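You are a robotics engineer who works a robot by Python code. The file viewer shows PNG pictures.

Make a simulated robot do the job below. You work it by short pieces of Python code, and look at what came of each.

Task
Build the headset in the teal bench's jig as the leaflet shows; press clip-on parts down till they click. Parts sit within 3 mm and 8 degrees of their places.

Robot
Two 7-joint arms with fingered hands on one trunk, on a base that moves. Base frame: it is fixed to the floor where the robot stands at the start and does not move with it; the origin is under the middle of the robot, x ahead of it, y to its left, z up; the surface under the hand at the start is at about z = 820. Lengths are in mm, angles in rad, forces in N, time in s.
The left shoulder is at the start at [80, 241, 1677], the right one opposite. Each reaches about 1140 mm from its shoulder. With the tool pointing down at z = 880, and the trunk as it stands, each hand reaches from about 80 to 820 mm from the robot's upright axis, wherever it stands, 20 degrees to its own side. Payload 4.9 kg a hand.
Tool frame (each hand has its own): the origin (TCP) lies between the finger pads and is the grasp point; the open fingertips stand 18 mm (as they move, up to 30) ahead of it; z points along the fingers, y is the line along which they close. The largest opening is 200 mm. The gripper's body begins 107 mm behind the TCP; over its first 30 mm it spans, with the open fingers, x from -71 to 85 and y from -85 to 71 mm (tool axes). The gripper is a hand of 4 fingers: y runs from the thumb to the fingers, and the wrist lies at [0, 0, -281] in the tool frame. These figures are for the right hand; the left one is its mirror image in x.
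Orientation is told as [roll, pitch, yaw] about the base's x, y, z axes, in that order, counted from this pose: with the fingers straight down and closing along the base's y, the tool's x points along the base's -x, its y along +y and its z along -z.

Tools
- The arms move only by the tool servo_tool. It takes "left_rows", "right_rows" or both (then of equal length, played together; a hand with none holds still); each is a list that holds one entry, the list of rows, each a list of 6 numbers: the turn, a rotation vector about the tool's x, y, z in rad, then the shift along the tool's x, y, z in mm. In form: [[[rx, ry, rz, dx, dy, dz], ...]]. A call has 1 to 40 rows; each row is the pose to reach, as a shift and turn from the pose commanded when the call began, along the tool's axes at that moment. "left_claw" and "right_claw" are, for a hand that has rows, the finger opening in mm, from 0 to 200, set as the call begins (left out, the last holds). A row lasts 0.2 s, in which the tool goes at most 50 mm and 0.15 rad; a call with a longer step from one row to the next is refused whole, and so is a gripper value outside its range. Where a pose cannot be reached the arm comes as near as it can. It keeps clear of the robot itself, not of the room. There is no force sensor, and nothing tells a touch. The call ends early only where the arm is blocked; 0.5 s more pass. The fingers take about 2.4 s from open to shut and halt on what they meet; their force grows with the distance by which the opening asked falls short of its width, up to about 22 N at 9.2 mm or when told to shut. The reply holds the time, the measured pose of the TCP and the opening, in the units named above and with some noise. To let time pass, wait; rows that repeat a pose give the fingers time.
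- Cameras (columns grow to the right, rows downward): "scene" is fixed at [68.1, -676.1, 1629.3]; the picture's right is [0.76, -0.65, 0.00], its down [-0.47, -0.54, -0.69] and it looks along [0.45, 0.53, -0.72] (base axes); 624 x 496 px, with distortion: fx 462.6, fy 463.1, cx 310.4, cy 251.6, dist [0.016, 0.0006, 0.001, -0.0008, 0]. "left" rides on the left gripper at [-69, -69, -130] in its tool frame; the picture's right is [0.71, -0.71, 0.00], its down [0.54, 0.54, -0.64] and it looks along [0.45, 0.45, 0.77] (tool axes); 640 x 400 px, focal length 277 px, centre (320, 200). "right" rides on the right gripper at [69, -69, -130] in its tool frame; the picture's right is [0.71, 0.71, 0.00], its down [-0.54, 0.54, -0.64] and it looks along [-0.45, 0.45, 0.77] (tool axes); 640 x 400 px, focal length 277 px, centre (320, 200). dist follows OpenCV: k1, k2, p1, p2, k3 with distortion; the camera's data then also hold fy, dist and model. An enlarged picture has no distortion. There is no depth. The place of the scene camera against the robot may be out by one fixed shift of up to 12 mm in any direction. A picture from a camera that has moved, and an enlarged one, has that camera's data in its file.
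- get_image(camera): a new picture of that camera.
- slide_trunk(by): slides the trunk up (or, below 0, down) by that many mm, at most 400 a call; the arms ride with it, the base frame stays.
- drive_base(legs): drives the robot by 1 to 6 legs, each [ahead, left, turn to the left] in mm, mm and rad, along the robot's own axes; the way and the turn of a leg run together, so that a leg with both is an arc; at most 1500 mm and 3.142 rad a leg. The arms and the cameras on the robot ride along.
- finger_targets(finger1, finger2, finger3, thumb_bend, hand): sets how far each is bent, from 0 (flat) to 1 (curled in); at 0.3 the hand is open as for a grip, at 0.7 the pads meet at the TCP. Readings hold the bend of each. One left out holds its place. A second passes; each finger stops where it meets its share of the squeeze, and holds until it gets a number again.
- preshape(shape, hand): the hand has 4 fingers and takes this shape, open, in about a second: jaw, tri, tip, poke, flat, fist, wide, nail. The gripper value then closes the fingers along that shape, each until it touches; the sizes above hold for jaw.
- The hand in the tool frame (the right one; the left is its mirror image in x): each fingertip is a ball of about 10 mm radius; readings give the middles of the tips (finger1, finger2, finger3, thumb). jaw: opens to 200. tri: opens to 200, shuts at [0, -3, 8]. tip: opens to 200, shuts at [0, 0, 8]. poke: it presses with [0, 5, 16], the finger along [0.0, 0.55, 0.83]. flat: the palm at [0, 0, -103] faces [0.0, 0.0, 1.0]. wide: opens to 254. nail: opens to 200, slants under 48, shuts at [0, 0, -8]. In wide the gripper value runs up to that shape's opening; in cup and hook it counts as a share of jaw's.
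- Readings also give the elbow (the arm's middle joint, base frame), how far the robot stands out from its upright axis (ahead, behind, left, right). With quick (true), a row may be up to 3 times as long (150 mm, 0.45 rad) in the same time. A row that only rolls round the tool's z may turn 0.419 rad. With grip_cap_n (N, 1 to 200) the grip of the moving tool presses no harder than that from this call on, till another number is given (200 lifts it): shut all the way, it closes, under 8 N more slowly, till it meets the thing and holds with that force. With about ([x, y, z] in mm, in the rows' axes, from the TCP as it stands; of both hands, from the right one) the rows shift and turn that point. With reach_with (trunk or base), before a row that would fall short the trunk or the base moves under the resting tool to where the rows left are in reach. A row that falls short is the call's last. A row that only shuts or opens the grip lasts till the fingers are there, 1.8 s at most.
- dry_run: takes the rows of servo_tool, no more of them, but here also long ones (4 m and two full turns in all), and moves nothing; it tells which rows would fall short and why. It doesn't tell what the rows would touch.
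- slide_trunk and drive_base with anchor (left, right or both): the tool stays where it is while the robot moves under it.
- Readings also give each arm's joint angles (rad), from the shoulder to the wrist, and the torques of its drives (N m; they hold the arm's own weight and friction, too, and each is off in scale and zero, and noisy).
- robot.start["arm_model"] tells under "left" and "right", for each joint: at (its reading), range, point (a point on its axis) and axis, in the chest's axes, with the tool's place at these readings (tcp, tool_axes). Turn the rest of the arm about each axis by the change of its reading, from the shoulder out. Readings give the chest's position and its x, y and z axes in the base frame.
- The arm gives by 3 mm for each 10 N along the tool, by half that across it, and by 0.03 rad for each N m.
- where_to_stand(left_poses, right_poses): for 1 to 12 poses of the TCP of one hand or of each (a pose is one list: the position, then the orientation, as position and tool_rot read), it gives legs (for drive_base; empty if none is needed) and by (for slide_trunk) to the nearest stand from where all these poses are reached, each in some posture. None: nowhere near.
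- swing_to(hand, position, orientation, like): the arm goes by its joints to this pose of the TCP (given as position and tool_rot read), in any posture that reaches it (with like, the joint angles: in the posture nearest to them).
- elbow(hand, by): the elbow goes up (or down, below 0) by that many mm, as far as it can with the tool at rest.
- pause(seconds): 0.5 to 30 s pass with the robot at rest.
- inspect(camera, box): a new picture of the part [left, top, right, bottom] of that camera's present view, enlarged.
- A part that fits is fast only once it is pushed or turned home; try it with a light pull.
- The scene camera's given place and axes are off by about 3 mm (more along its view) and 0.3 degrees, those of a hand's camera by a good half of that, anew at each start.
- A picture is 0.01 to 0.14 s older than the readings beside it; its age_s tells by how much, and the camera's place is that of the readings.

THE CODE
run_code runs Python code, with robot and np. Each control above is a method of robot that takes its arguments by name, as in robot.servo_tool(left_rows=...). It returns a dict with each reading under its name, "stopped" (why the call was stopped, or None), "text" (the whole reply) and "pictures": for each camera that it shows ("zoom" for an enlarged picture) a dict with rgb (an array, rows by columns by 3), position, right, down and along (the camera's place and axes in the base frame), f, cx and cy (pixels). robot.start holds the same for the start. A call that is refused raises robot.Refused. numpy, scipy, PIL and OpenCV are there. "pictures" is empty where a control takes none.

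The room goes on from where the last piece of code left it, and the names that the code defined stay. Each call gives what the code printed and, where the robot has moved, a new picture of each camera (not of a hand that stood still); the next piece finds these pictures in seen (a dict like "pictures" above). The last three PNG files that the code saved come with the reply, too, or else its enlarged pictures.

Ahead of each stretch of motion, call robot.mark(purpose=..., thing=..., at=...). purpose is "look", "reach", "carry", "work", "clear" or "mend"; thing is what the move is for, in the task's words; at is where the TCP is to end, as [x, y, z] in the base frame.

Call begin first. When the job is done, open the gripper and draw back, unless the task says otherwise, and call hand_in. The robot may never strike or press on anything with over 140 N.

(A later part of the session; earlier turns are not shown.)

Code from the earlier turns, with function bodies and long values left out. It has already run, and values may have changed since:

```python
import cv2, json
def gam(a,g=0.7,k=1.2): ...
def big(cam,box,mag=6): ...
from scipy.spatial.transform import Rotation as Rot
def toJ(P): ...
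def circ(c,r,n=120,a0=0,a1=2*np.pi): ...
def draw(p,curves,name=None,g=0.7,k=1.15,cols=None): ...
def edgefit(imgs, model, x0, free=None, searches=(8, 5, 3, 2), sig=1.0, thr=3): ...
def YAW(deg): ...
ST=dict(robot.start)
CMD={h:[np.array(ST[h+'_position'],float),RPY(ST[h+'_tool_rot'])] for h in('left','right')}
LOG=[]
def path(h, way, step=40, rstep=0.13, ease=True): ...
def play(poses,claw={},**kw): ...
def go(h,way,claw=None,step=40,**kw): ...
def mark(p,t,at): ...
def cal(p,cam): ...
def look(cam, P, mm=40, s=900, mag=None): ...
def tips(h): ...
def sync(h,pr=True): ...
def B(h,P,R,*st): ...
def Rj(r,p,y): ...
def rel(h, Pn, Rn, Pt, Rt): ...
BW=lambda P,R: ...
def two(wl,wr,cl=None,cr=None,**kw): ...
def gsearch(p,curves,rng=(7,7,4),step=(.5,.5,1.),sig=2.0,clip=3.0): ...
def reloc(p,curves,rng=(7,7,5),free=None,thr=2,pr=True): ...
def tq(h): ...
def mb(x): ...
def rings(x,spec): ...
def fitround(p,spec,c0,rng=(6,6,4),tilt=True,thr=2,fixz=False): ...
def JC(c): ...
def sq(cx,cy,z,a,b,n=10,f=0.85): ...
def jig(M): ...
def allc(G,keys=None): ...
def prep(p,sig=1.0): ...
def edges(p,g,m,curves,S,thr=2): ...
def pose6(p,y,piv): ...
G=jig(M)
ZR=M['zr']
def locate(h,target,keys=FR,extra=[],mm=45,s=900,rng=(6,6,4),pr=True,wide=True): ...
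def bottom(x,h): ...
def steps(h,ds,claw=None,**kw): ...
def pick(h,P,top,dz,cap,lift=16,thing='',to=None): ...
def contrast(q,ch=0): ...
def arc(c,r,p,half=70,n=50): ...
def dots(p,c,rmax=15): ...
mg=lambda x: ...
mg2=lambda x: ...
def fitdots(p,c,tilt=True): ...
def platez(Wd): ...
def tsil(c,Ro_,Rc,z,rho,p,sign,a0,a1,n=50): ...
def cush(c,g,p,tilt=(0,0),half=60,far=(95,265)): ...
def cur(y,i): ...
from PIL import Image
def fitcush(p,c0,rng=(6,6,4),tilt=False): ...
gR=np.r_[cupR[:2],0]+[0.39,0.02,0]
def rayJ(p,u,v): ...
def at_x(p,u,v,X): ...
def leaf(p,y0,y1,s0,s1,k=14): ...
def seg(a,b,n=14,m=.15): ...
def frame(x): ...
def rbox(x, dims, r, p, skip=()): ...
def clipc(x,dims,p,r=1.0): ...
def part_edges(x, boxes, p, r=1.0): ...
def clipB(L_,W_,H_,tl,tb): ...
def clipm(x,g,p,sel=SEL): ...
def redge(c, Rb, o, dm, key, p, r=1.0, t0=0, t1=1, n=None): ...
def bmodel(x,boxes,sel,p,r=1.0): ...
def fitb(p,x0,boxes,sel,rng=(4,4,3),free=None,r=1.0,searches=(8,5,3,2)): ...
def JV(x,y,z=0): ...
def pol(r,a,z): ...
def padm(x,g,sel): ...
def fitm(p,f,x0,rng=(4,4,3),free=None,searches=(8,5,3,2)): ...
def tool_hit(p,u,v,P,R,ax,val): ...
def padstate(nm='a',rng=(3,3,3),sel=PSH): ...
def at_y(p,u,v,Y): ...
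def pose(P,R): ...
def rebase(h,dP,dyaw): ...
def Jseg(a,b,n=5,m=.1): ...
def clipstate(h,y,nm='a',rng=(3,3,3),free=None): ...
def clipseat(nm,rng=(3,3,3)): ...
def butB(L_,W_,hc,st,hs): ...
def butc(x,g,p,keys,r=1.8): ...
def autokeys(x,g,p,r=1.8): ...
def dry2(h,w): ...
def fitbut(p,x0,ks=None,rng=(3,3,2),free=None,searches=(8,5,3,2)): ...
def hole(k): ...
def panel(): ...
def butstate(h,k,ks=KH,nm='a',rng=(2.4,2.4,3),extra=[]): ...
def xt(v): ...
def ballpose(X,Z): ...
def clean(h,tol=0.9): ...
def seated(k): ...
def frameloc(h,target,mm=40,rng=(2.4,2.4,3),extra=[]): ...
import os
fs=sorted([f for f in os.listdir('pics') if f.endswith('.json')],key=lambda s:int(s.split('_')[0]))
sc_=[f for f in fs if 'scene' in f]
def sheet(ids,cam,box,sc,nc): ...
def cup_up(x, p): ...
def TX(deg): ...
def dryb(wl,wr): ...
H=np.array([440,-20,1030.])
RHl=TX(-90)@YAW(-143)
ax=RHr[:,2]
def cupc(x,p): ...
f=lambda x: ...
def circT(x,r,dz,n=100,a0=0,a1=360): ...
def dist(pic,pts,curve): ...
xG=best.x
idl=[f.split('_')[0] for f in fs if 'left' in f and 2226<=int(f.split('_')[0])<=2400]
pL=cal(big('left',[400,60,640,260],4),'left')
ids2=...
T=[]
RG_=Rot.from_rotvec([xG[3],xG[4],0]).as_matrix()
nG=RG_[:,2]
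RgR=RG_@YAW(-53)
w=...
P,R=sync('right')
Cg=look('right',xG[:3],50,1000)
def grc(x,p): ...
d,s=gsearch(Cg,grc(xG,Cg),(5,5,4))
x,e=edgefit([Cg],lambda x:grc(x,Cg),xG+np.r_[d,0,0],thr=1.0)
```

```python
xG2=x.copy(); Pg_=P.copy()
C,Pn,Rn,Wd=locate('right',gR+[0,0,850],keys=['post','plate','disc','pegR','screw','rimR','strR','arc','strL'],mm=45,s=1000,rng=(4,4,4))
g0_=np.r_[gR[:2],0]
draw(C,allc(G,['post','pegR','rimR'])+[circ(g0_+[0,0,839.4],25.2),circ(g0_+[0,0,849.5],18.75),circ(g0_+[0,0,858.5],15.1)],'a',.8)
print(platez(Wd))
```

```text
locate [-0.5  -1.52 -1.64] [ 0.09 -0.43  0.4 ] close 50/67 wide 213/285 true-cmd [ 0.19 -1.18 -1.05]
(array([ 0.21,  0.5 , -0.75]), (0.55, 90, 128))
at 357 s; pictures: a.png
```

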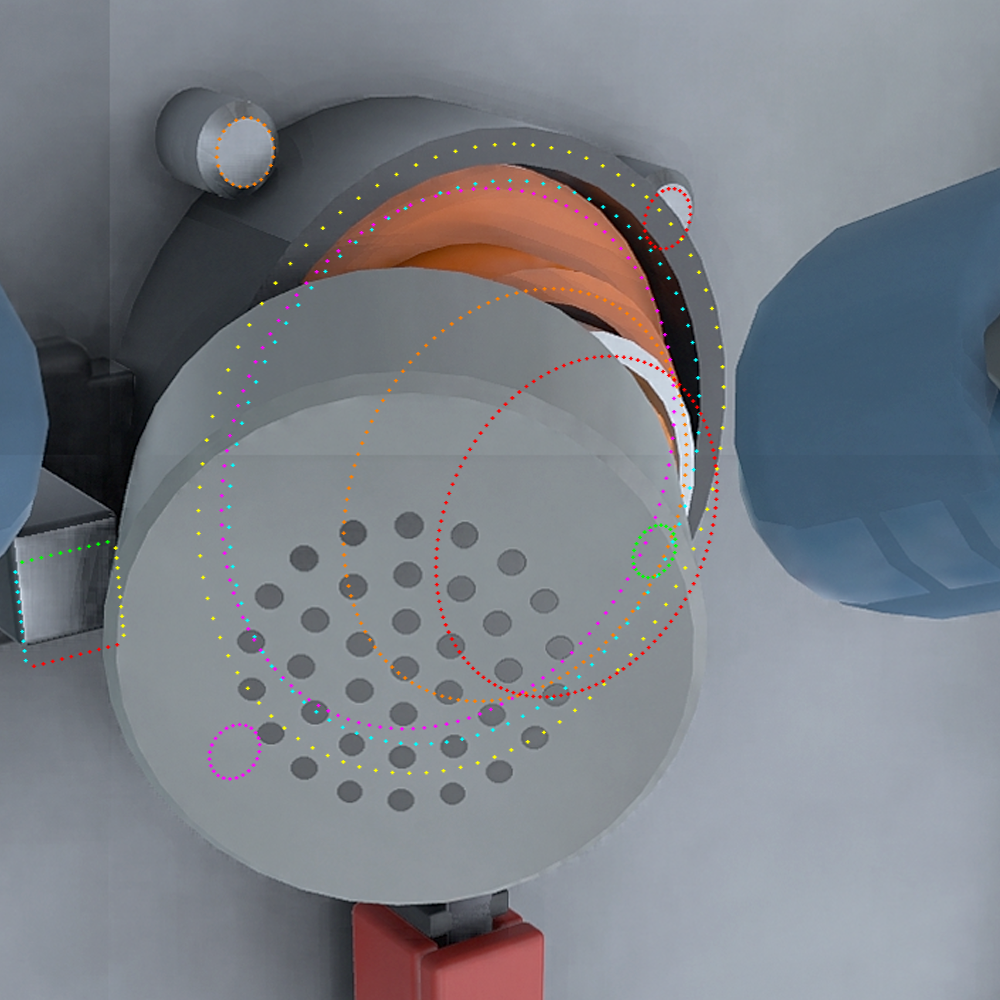

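```python
n2=Rot.from_rotvec([xG2[3],xG2[4],0]).as_matrix()[:,2]
d=xG2[:3]+n2*3.5-Pg_; print(d)
mark('mend','right grille',xG2[:3]+n2*3.5)
steps('right',[d+n2*16,d+n2*5,d])
if clean('right'):
    steps('right',[[0,0,0]],claw=0,grip_cap_n=16); tips('right')
    steps('right',[[0,0,5],[0,0,12],[0,0,24]]); tips('right')
P,R=sync('right')
Cg=look('right',P,50,1000)
x0=np.r_[P+R[:,2]*3.5,xG2[3:]]
d,s=gsearch(Cg,grc(x0,Cg)[:1],(4,4,3)); x,e=edgefit([Cg],lambda x:grc(x,Cg),x0+np.r_[d,0,0],thr=1.0); print(R.T@(x[:3]-P),np.degrees(x[3:]),e)
draw(Cg,grc(x,Cg),'a',.8)
```

```text
[ -0.43   19.73  -27.782]
right t 358.2 pos [427.8 -90.6 870.9] rot [ 19.02  27.44 -48.36] err [-0.2  0.6  0.2] [0.26 0.22 0.02] w 70.8 stop None
turn err 0.34 dz 0.2
right t 359.9 pos [427.9 -90.4 871.1] rot [ 19.02  27.44 -48.36] err [-0.1  0.8  0.4] [0.26 0.22 0.02] w 44.2 stop None
right w 44.2 [[30.8, 0.3, 7.3], [-0.7, 33.9, 7.3], [-31.1, 1.2, 7.5], [-0.3, -29.6, 8.2]] [0.62, 0.61, 0.62, 0.62]
right t 361.1 pos [427.7 -90.9 895.7] rot [ 18.96  27.44 -48.53] err [-0.3  0.3  1. ] [ 0.22  0.26 -0.13] w 43.8 stop None
right w 43.8 [[30.8, 0.3, 7.3], [-0.7, 33.9, 7.3], [-31.1, 1.2, 7.5], [-1.4, -27.7, 6.7]] [0.62, 0.61, 0.62, 0.62]
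right now [427.91 -93.6  894.45] [ 18.91  27.44 -48.5 ] off [-0.06 -2.41 -0.22] [ 0.19  0.3  -0.07] 0
[0.116 2.996 2.131] [32.774  3.709] (0.24, 115, 123)
at 361 s; pictures: scene, right, a.png
```

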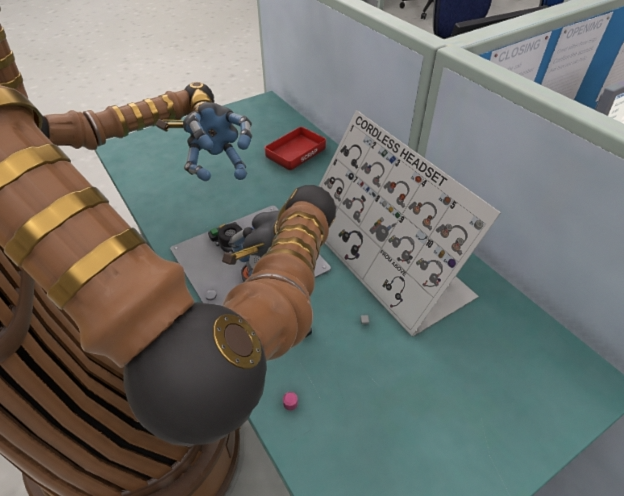

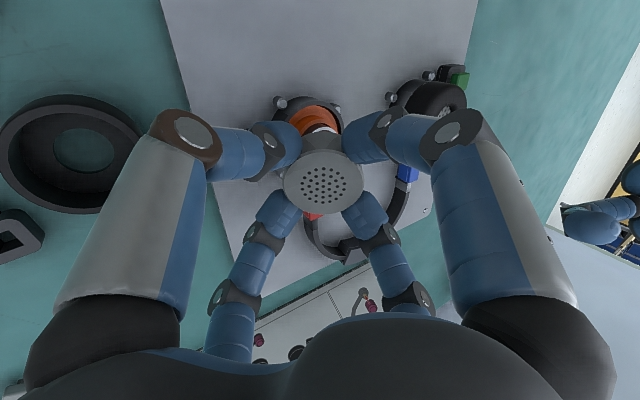

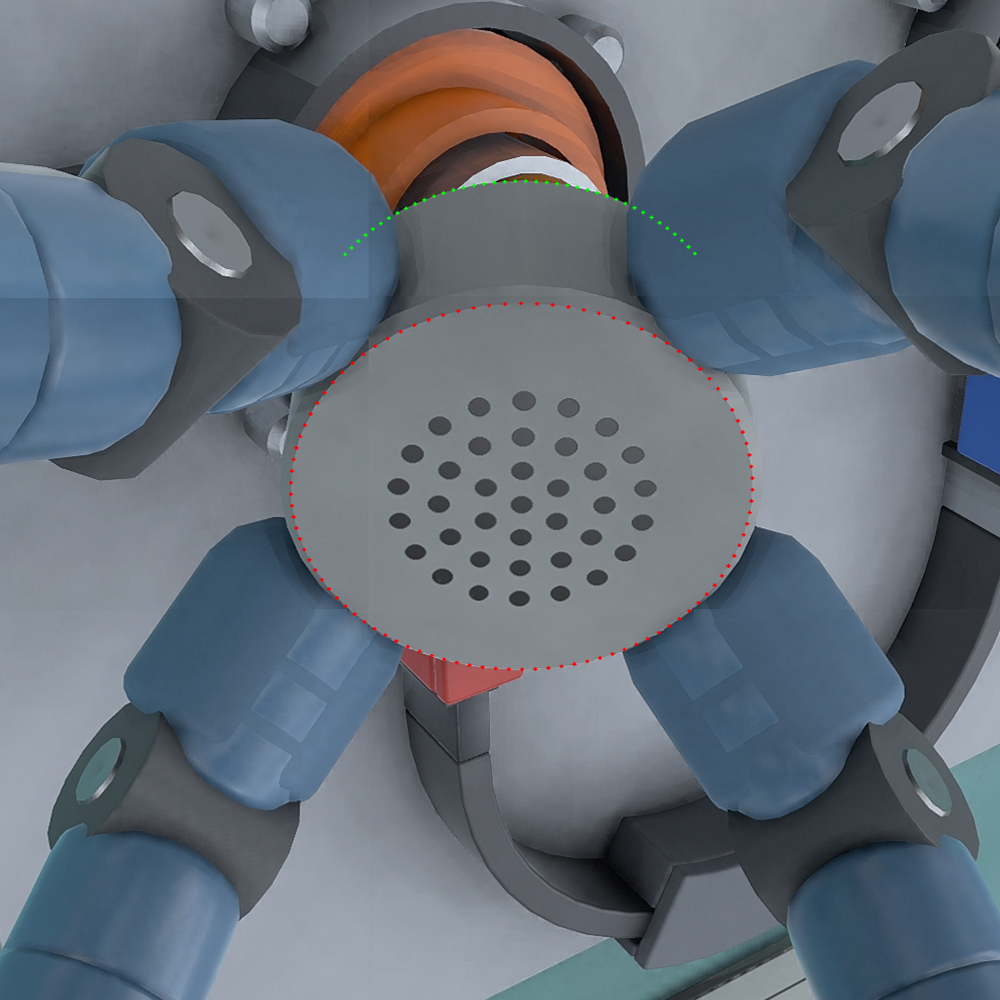

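```python
offG=R.T@(x[:3]-P); nGt=R.T@Rot.from_rotvec([x[3],x[4],0]).as_matrix()[:,2]; print(offG,nGt)
gR2=gR+JV(-1,0,0)
mark('mend','right driver',gR2+[0,0,888])
pr=path('right',[(CMD['right'][0]+JV(0,-110,6),CMD['right'][1])],28)
pl=path('left',[B('left',gR2+[10,25,925],TX(-15)@YAW(-143)),B('left',gR2+[0,0,888],YAW(-143),25)],40)
print(len(pr),len(pl))
play({'left':pl,'right':pr},{'left':13})
tips('left')
C,Pn,Rn,Wd=locate('left',gR+[0,0,850],keys=['post','rimR','strR','arc'],mm=45,s=1000,rng=(4,4,4))
draw(C,allc(G,['post','pegR','rimR'])+[circ(g0_+[0,0,849.5],18.75),circ(g0_+[0,0,858.5],15.1)],'a',.8); print(toJ(Pn))
```

```text
[0.116 2.996 2.131] [-0.009  0.012 -1.   ]
4 14
left t 364.5 pos [426.7 -65.  891.8] rot [   0.4     0.06 -143.12] err [-2.6  2.4  2.4] [-0.29 -0.29 -0.13] w 18.6 stop None
right t 364.5 pos [ 412.5 -199.2  902.9] rot [ 18.96  27.44 -48.41] err [-0.1  0.9  2.2] [ 0.22  0.26 -0.01] w 43.7 stop None
left w 18.6 [[-12.0, 0.7, 5.4], [0.2, 12.9, 5.0], [12.2, 0.0, 5.3], [0.9, -15.0, 4.7]] [0.7, 0.7, 0.7, 0.66]
locate [ 2.77 -1.42  1.23] [ 0.63  0.18 -0.15] close 35/48 wide 97/136 true-cmd [ 0.76 -0.42  2.15]
[-12.115 -61.078 891.553]
at 365 s; pictures: scene, right, left, a.png
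```

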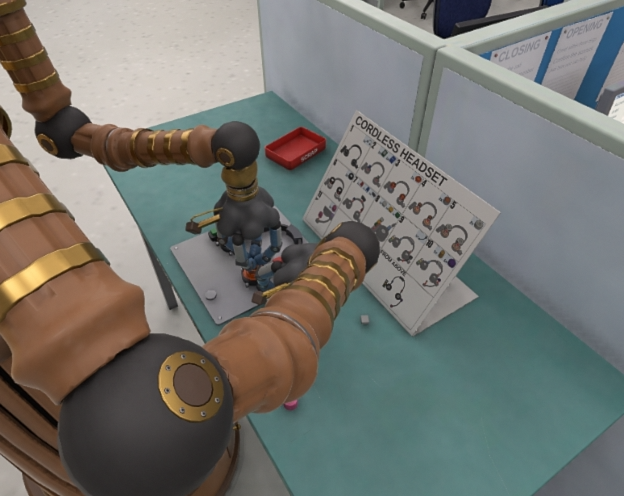

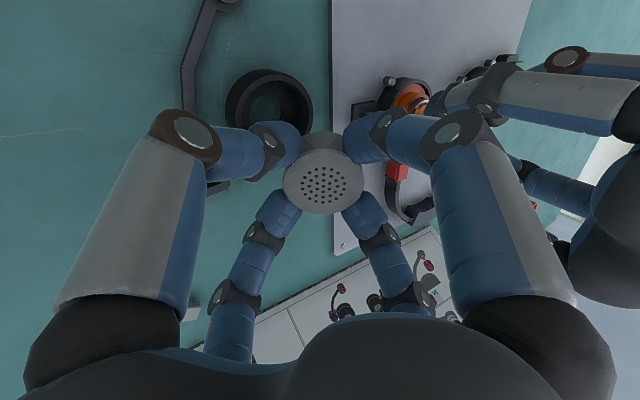

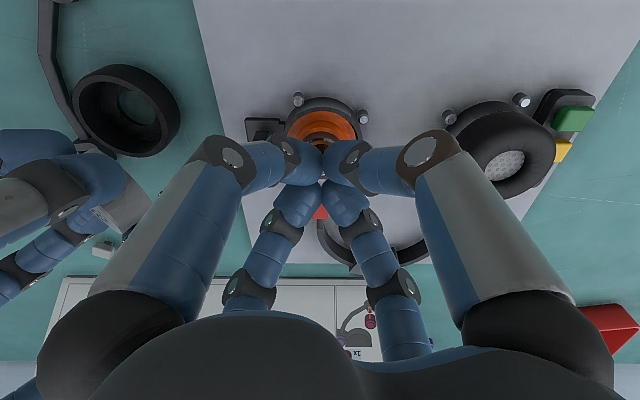

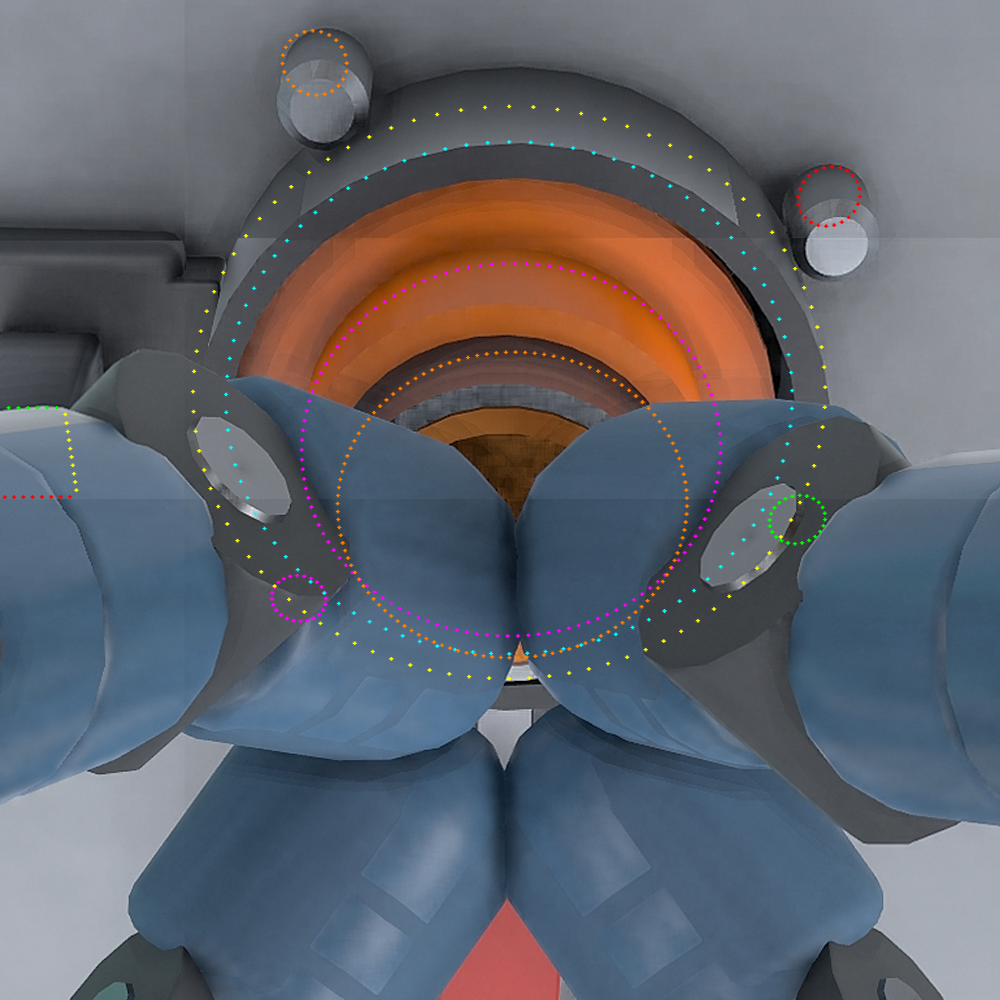

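```python
print([ (l['t'],l['left_fingertips']) for l in LOG if l['t'] in (146.7,161.2)])
C,Pn,Rn,Wd=locate('left',gR+[0,0,850],keys=['rimR','pegR','pegL','arc'],mm=45,s=1000,rng=(2,2,2))
xd,e=edgefit([C],lambda x:[arc(x,15.1,C,25,20),arc(x,13,C,25,20),arc(x+[0,0,-16.1],29,C,60,30)],np.r_[gR[:2],858.5],free=[0,1],thr=1); print(toJ(xd),e)
draw(C,allc(G,['post','pegR','rimR'])+[circ(xd,15.1)],'a',.8); print(toJ(Pn))
```

```text
[(146.7, [[-10.6, -0.1, 4.7], [1.0, 11.2, 4.9], [10.6, 0.0, 4.7], [0.0, -13.1, 6.4]]), (161.2, [[-10.4, 0.4, 4.7], [0.2, 12.7, 6.2], [11.0, -1.2, 5.8], [0.7, -11.9, 5.7]])]
locate [ 0.21 -1.58 -3.61] [ 1.01 -0.5   0.6 ] close 44/60 wide 152/201 true-cmd [-2.29 -0.85 -2.69]
[-14.68  -61.563 858.5  ] (0.8, 29, 42)
[-15.067 -61.935 886.707]
at 365 s; pictures: a.png
```

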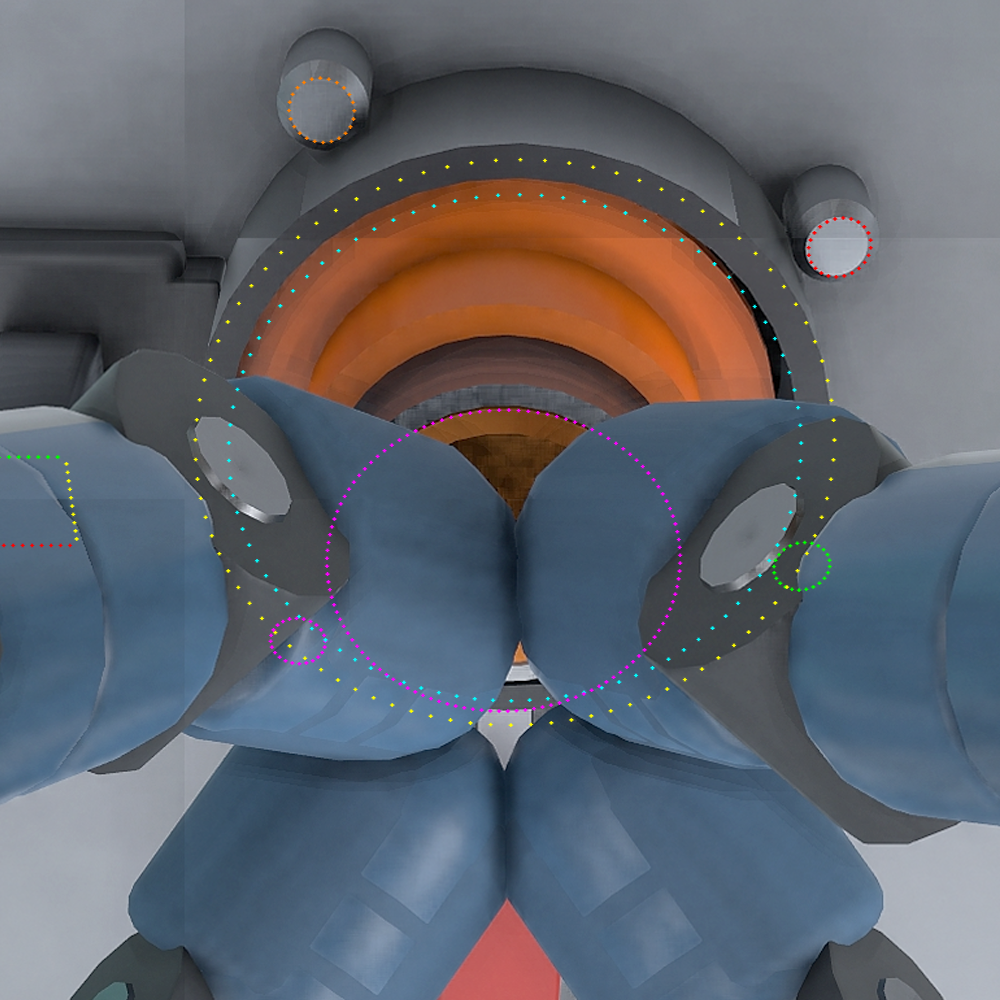

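```python
mark('mend','right driver',gR2+[0,0,875])
o=JV(-1.5,1,0)
steps('left',[o+[0,0,-9],o+[0,0,-13],o+[0,0,-16],o+[0,0,-19],o+[0,0,-21]]); tips('left'); print(ST['left_joint torques'])
C,Pn,Rn,Wd=locate('left',gR+[0,0,850],keys=['rimR','pegR','pegL','arc'],mm=45,s=1000,rng=(2,2,3)); print(toJ(Pn)); draw(C,allc(G,['post','pegR','rimR']),'a',.8)
```

```text
left t 366.0 pos [426.  -64.9 875.3] rot [   0.63    0.   -143.12] err [-2.   1.3  6.9] [-0.5  -0.38 -0.12] w 19.2 stop None
left w 19.2 [[-11.3, -0.8, 4.4], [0.6, 13.2, 3.8], [10.9, -0.9, 4.1], [0.9, -15.0, 4.7]] [0.71, 0.71, 0.71, 0.66]
[1.63, 9.19, -0.03, 7.61, -0.02, 0.13, -0.07]
locate [ 1.35 -1.77 -2.87] [ 0.87 -0.29  0.53] close 41/43 wide 123/158 true-cmd [-1.32 -1.76  4.41]
[-15.483 -61.699 872.811]
at 367 s; pictures: scene, left, a.png
```

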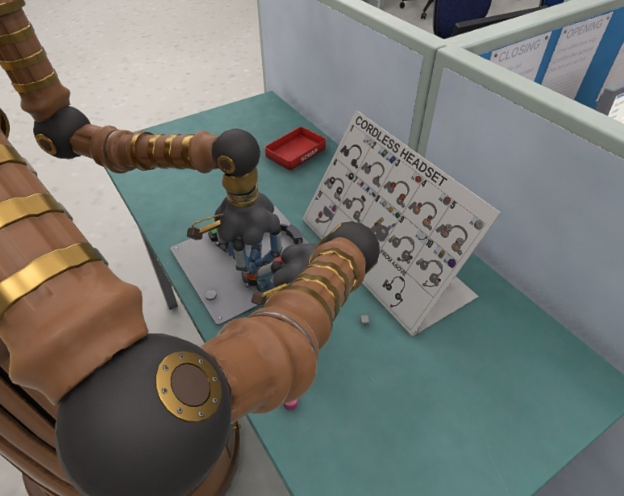

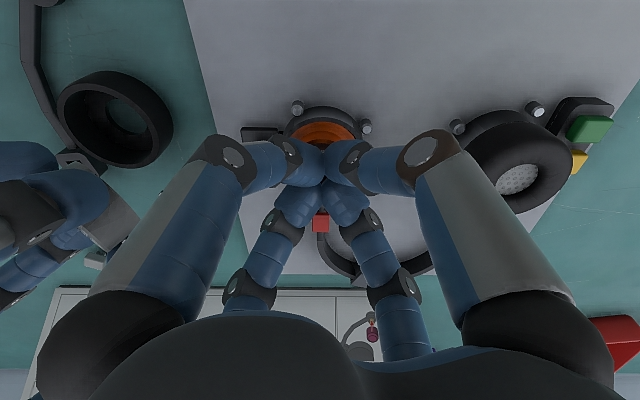

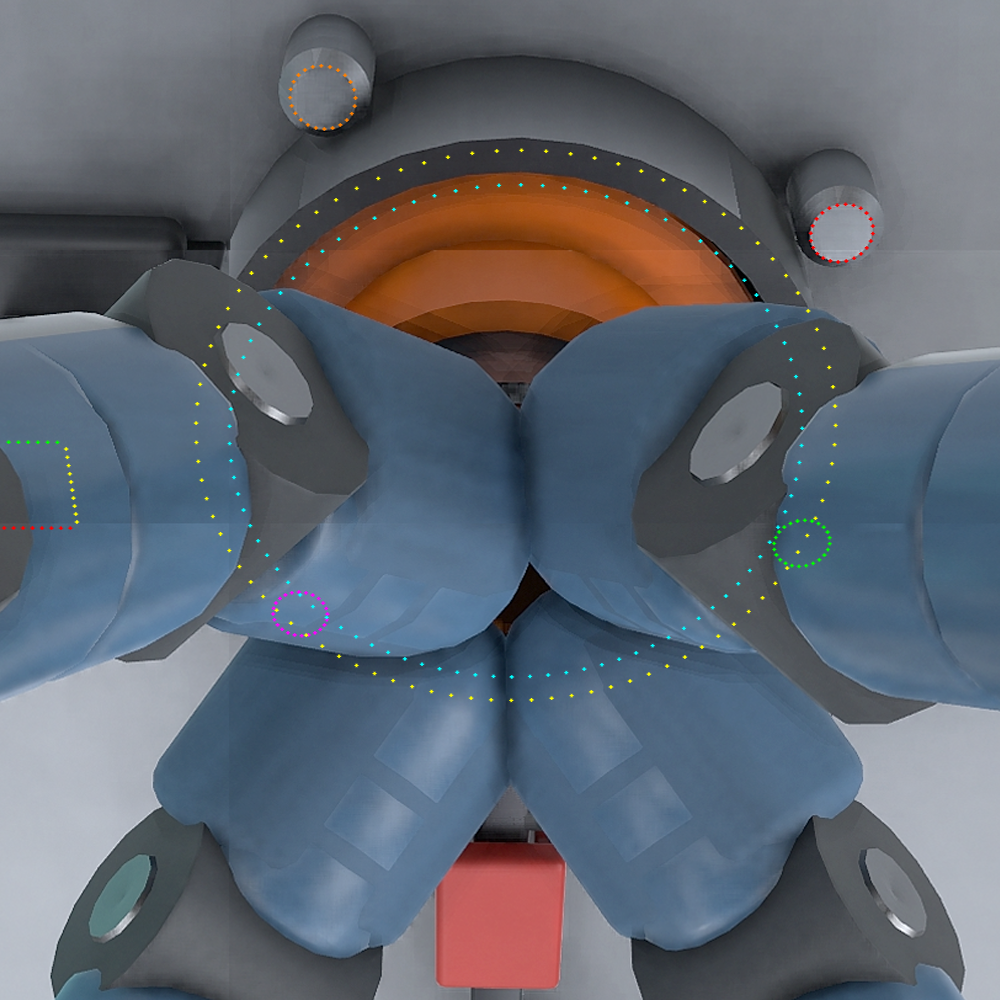

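```python
for l in LOG[-2:]+[l for l in LOG if l['t'] in (145.4,146.7)]: print(l['t'],l['left_joint torques'],np.round(np.array(l['left_position'])-l['left_elbow']))
steps('left',[[0,0,-2]])
print(ST['left_joint torques'])
Rg0=YAW(-53)
# turn so that the grille's own axis is upright
cor_=np.cross(Rg0@nGt,[0,0,1.]); Rg0=Rot.from_rotvec(cor_*0.5).as_matrix()@Rg0
gR2=gR+JV(-1.6,-0.2,0)
tgtG=gR2+[0,0,861.4+26]-Rg0@offG
mark('mend','right grille',tgtG)
pl=path('left',[(CMD['left'][0]+[0,0,22],CMD['left'][1],14),B('left',gR2+[14,40,935],TX(-18)@YAW(-143)),B('left',H+ax*130,RHl)],40)
pr=[(CMD['right'][0],CMD['right'][1])]*7+path('right',[B('right',tgtG+[0,-25,12],Rot.from_rotvec([.1,0,0]).as_matrix()@Rg0),B('right',tgtG,Rg0,15)],25)
print(len(pl),len(pr))
play({'left':pl[:2]})
pl=pl[2:]; pr=pr[2:]
play({'left':pl,'right':pr},{'left':84})
C,Pn,Rn,Wd=locate('right',gR+[0,0,855],keys=['rimR','post','strR','arc'],mm=50,s=1000,rng=(2.4,2.4,3))
x0=np.r_[Pn+Rn@offG,0,0]
def grc2(x,p): 
    a=grc(x,p); return [a[0],a[1][12:28]]
x,e=edgefit([C],lambda x:grc2(x,C),x0,thr=1.0); print(toJ(x[:3]),np.degrees(x[3:]),e,'pred',toJ(x0[:3]))
draw(C,allc(G,['post','pegR','rimR'])+grc2(x,C),'a',.8); print(toJ(Pn))
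```

```text
364.5 [1.48, 15.04, 0.09, 16.43, 0.12, 0.12, -0.07] [ 186. -370. -210.]
366.0 [1.63, 9.19, -0.03, 7.61, -0.02, 0.13, -0.07] [ 183. -372. -229.]
145.4 [1.1, 15.28, -0.4, 15.9, -0.06, 0.12, -0.04] [ 314. -279. -222.]
146.7 [1.46, 9.58, -0.09, 7.03, -0.01, 0.42, -0.08] [ 307. -279. -223.]
left t 367.0 pos [426.1 -64.9 875.1] rot [   0.74    0.   -143.12] err [-1.9  1.3  8.7] [-0.6  -0.45 -0.12] w 19.2 stop None
[1.15, 6.82, -0.37, 4.88, 0.04, -0.05, -0.07]
15 14
left t 367.9 pos [425.5 -63.8 888.3] rot [   0.34    0.11 -143.12] err [-2.5  2.4 -0.1] [-0.21 -0.3  -0.13] w 16.0 stop None
left t 371.1 pos [ 486.6  104.  1031.6] rot [ 90.41 -57.3  159.34] err [-1.6  3.2  0.2] [-0.28 -0.12  0.2 ] w 84.0 stop None
right t 371.1 pos [424.3 -68.4 892.1] rot [  0.06  -0.34 -53.23] err [0.1 0.3 2.1] [-0.24  0.18 -0.23] w 43.3 stop None
locate [1.49 0.9  1.19] [ 0.42  1.62 -0.48] close 32/42 wide 120/140 true-cmd [2.96 0.11 1.6 ]
[-13.22  -59.94  889.371] [0.084 1.755] (0.25, 112, 116) pred [-12.828 -60.065 889.445]
[-14.834 -62.251 891.618]
at 371 s; pictures: scene, right, left, a.png
```

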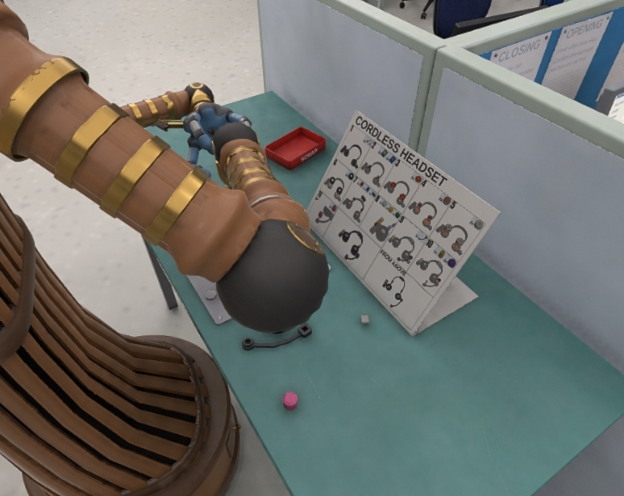

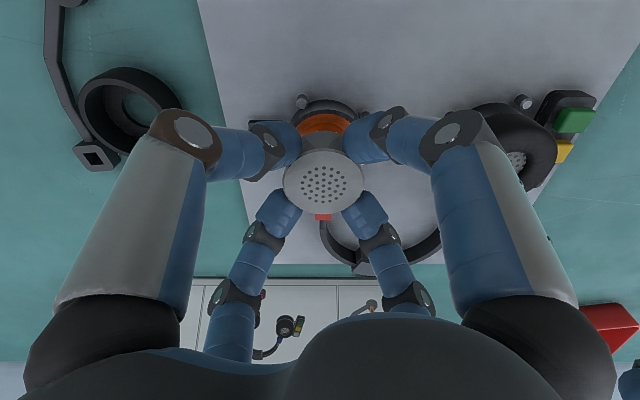

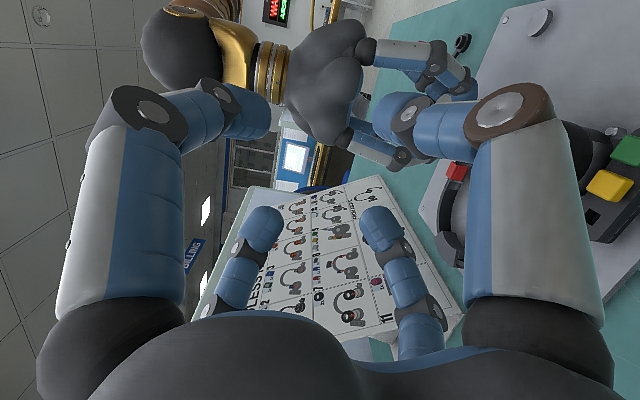

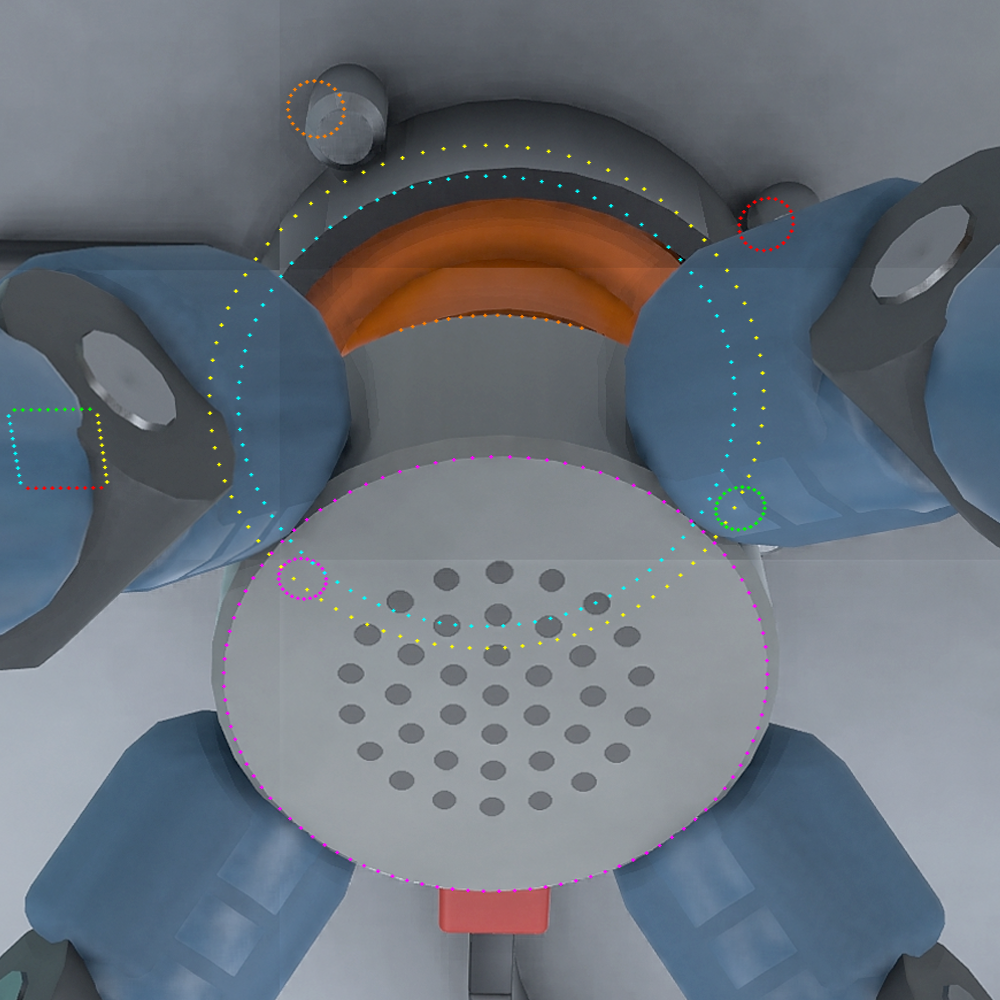

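```python
rr=[np.linalg.norm(c[:,:2]-c[:,:2].mean(0),axis=1).mean() for c in G['rimR']]; print(rr,[toJ(c.mean(0)) for c in G['rimR']])
def cupfit(h,half=42,mm=50,c0=None):
    C,Pn,Rn,Wd=locate(h,gR+[0,0,850],keys=['pegR','pegL','plate','disc','screw'],mm=mm,s=1000,rng=(5,5,4))
    f=lambda x:[arc(x,rr[0],C,half,40),arc(x,rr[1],C,half,40)]
    c0=np.r_[gR2[:2],ZR] if c0 is None else c0
    d,s=gsearch(C,f(c0),(2,2,0)); x,e=edgefit([C],f,c0+d,free=[0,1],thr=1); print('rim',toJ(x).round(2),e)
    return C,Pn,Rn,Wd,x,f(x)
C,Pn,Rn,Wd,xr_,cs=cupfit('right')
x0=np.r_[Pn+Rn@offG,0,0]
x,e=edgefit([C],lambda x:grc2(x,C),x0,thr=1.0); print(toJ(x[:3]),np.degrees(x[3:]),e,'pred',toJ(x0[:3]))
bot=circT(x,0,-22,1)[0]; print('bottom',toJ(bot),'miss',toJ(bot)-toJ(xr_))
draw(C,allc(G,['pegR'])+cs+grc2(x,C)+[arc(np.r_[xr_[:2],849.5],18.75,C,40,20),arc(np.r_[xr_[:2],839.4],18.75,C,40,20)],'a',.8); print(toJ(Pn))
```

```text
[np.float64(29.0), np.float64(26.0)] [array([-15.024, -60.235, 842.404]), array([-15.024, -60.235, 842.404])]
locate [-0.42 -0.44 -2.3 ] [ 0.   -0.38  0.1 ] close 13/17 wide 51/61 true-cmd [-0.19 -1.   -1.95]
rim [-15.91 -59.52 842.4 ] (0.25, 80, 80)
[-16.153 -61.463 885.886] [-0.376 -0.204] (0.25, 112, 116) pred [-15.741 -61.596 885.952]
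bottom [-16.055 -61.596 863.887] miss [-0.142 -2.076 21.483]
[-17.801 -63.798 888.059]
at 371 s; pictures: a.png
```

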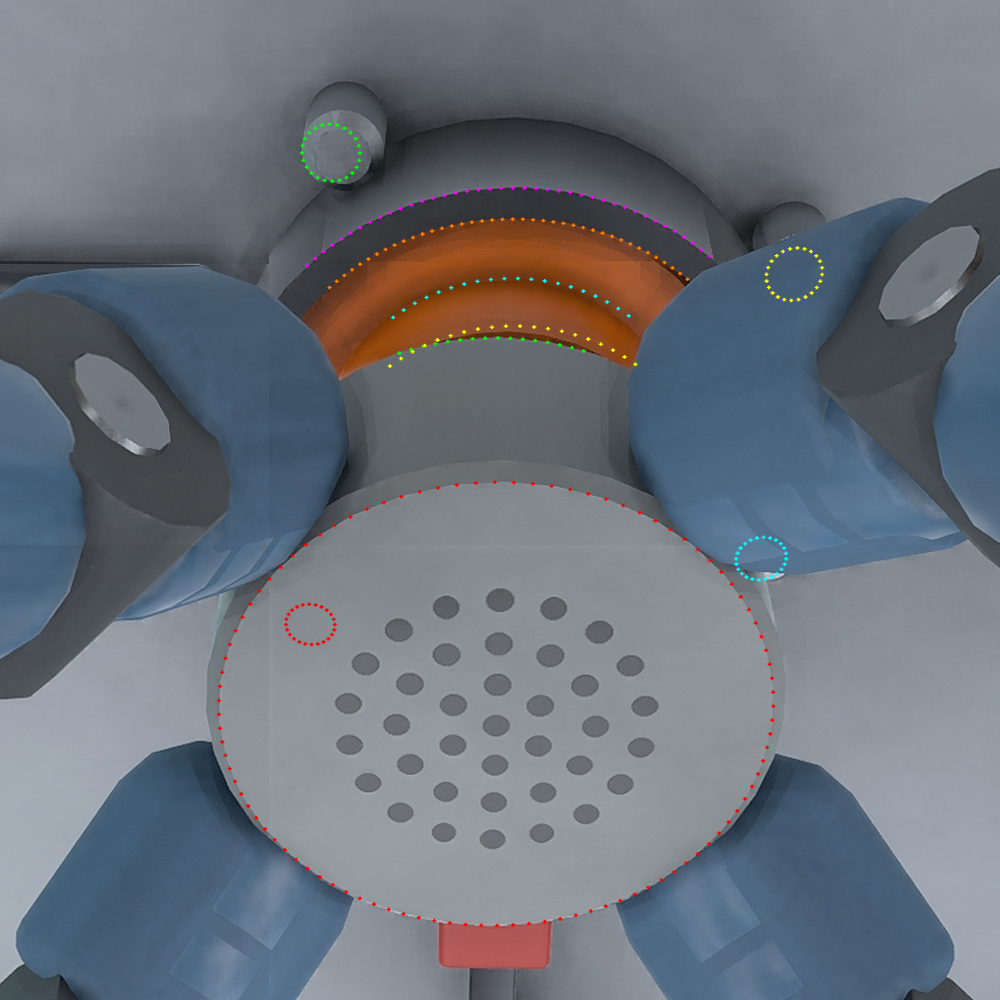

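```python
o=JV(0.3,2.1,0)
steps('right',[o+[0,0,-3],o+[0,0,-8],o+[0,0,-12]])
def grstate(h='right',half=34):
    C,Pn,Rn,Wd,xr_,cs=cupfit(h,half)
    x0=np.r_[Pn+Rn@offG,0,0]
    x,e=edgefit([C],lambda x:grc2(x,C),x0,thr=1.0); print(toJ(x[:3]).round(2),np.degrees(x[3:]).round(2),e,'pred',toJ(x0[:3]).round(2))
    bot=circT(x,0,-22,1)[0]; print('miss',(toJ(bot)-toJ(xr_)).round(2))
    draw(C,allc(G,['pegR'])+cs+grc2(x,C),'a',.8); return C,Wd
C,Wd=grstate(); print(ST['right_joint torques'])
```

```text
right t 372.2 pos [426.  -65.6 878.4] rot [  0.17  -0.34 -53.11] err [1.2 1.1 0.4] [-0.17  0.09 -0.11] w 43.3 stop None
locate [-1.08 -0.98 -0.56] [ 0.03 -0.1   0.04] close 28/29 wide 76/84 true-cmd [-0.55 -0.74 -1.23]
rim [-16.1  -60.49 842.4 ] (0.25, 80, 80)
[-16.15 -59.28 874.47] [-0.25  0.29] (0.24, 112, 116) pred [-15.83 -59.29 874.66]
miss [-0.15  1.1  10.07]
[-2.41, 19.74, 12.24, 11.13, 0.44, 0.08, -0.48]
at 372 s; pictures: scene, right, a.png
```

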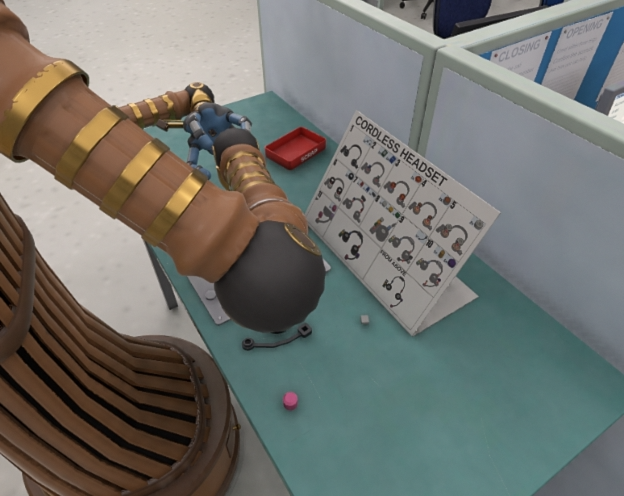

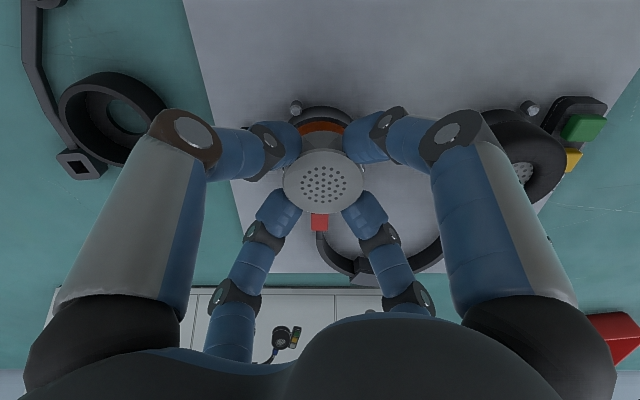

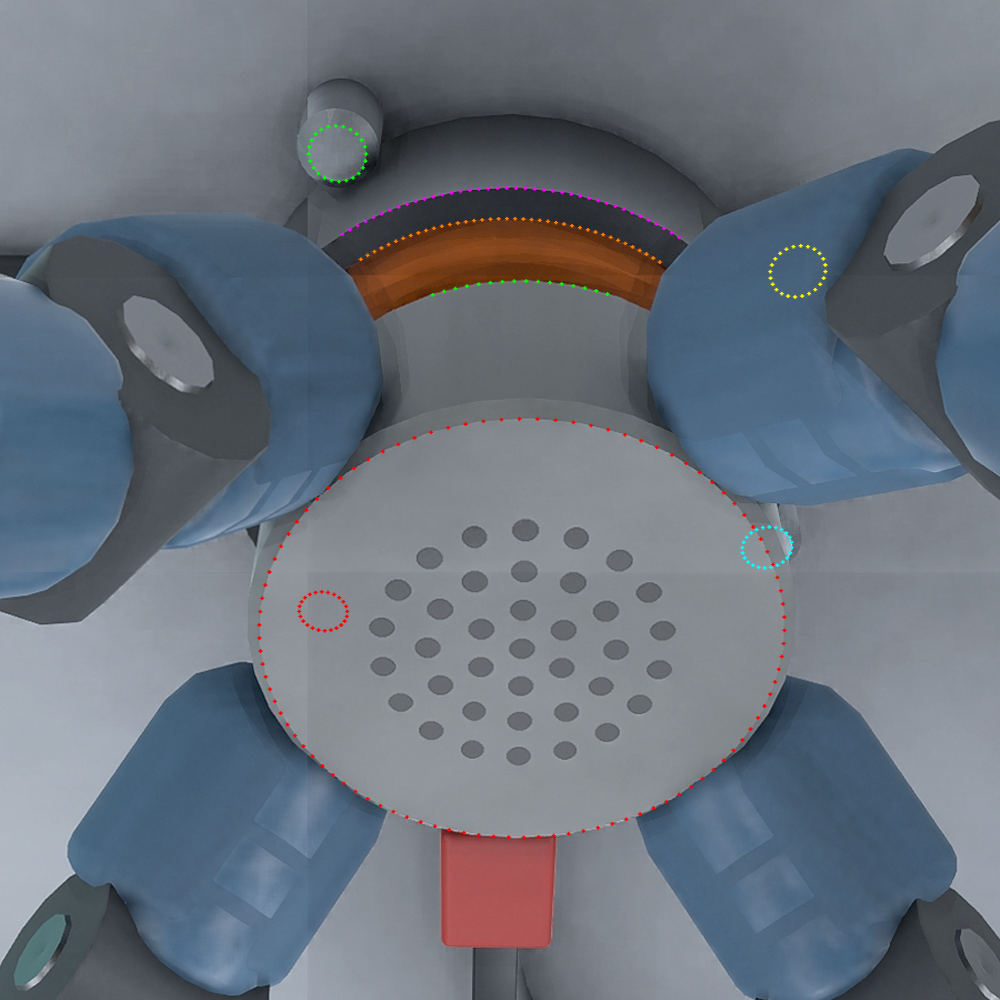

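```python
o=JV(0.15,-0.8,0)
steps('right',[o+[0,0,-1],o+[0,0,-4],o+[0,0,-8],o+[0,0,-11],o+[0,0,-13]])
C,Wd=grstate(); print(ST['right_joint torques']); tips('right')
```

```text
right t 373.7 pos [424.6 -67.  866. ] rot [  0.11  -0.34 -53.17] err [-0.3  0.5  1. ] [-0.21  0.13 -0.17] w 43.1 stop None
locate [-1.26 -1.12 -1.74] [-0.03 -0.13 -0.06] close 35/37 wide 70/75 true-cmd [-0.58 -1.4  -0.68]
rim [-15.96 -60.03 842.4 ] (0.46, 44, 56)
[-16.   -60.82 862.1 ] [-0.05  0.02] (0.24, 116, 116) pred [-15.62 -60.76 862.21]
miss [-0.05 -0.82 -2.31]
[-2.63, 19.48, 11.64, 10.74, 0.49, 0.11, -0.41]
right w 43.1 [[30.3, 1.2, 6.9], [1.3, 33.4, 6.9], [-30.5, 0.8, 7.9], [0.3, -27.9, 8.4]] [0.62, 0.61, 0.62, 0.62]
at 374 s; pictures: scene, right, a.png
```

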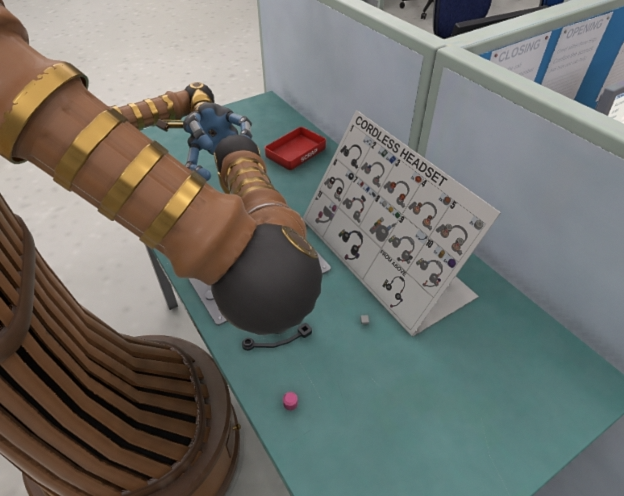

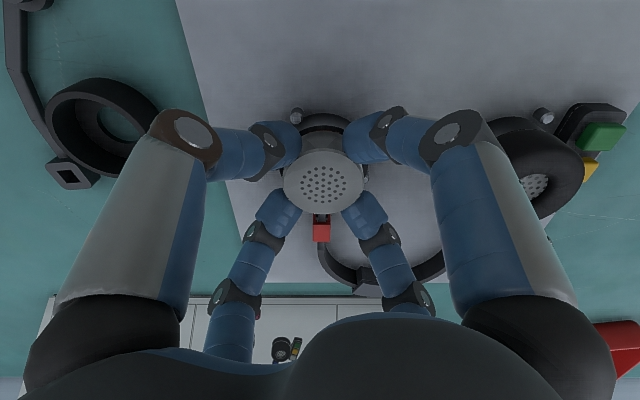

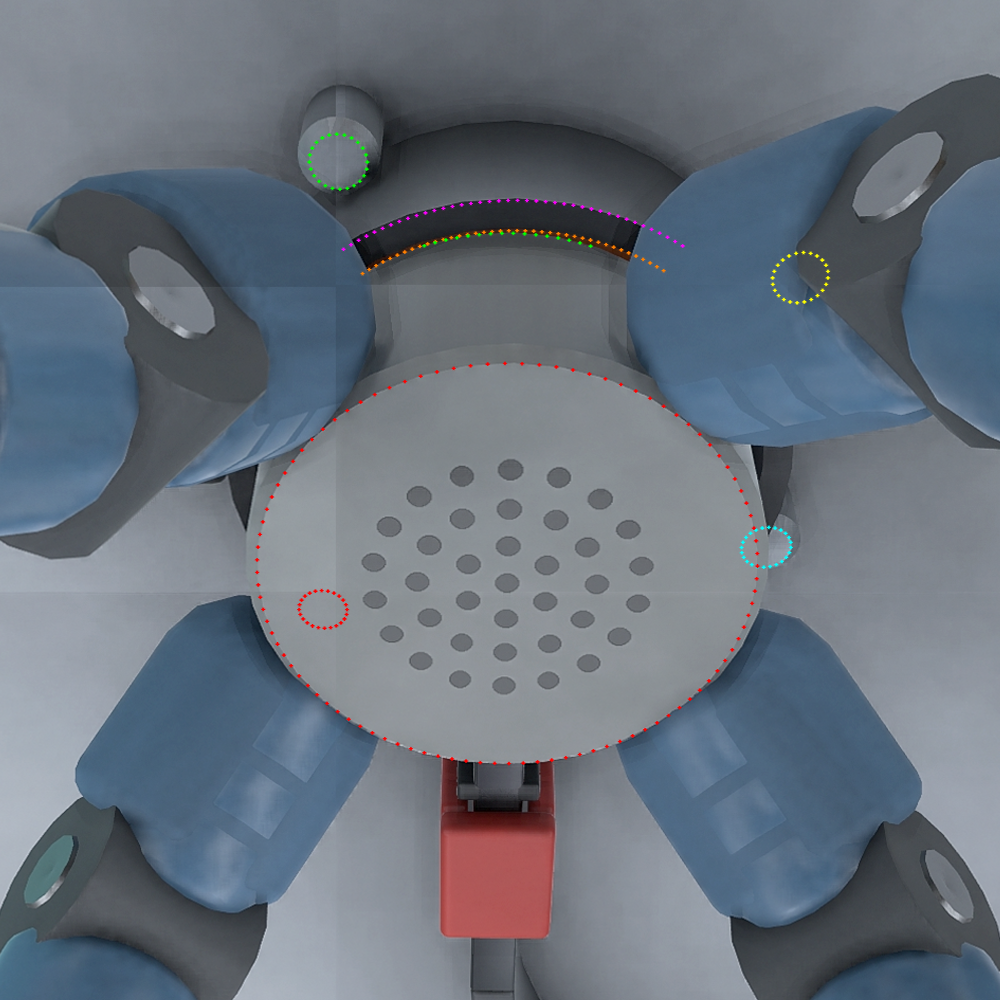

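```python
mark('mend','right grille',gR2+[0,0,863])
steps('right',[[0,0.2,-2.5],[0,0.3,-5],[0,0.3,-7.5]])
C,Wd=grstate(); print(ST['right_joint torques']); tips('right'); Cpress=C
```

```text
right t 374.8 pos [425.  -67.1 864.2] rot [  0.29  -0.23 -53.11] err [0.1 0.1 6.7] [-0.01  0.06 -0.11] w 43.6 stop None
locate [-1.53 -1.75 -1.54] [-0.14  0.02 -0.1 ] close 29/29 wide 71/83 true-cmd [-0.51 -1.32  5.14]
rim [-16.04 -60.42 842.4 ] (0.58, 46, 63)
[-15.88 -60.4  861.32] [-0.18  0.02] (0.24, 113, 116) pred [-15.6  -60.38 860.53]
miss [ 0.17 -0.05 -3.08]
[-2.74, 16.86, 6.6, 6.04, 0.9, 0.36, -0.45]
right w 43.6 [[30.3, 1.2, 6.9], [1.3, 33.4, 6.9], [-30.6, 1.3, 7.0], [0.2, -27.8, 6.6]] [0.62, 0.61, 0.62, 0.62]
at 375 s; pictures: scene, a.png
```

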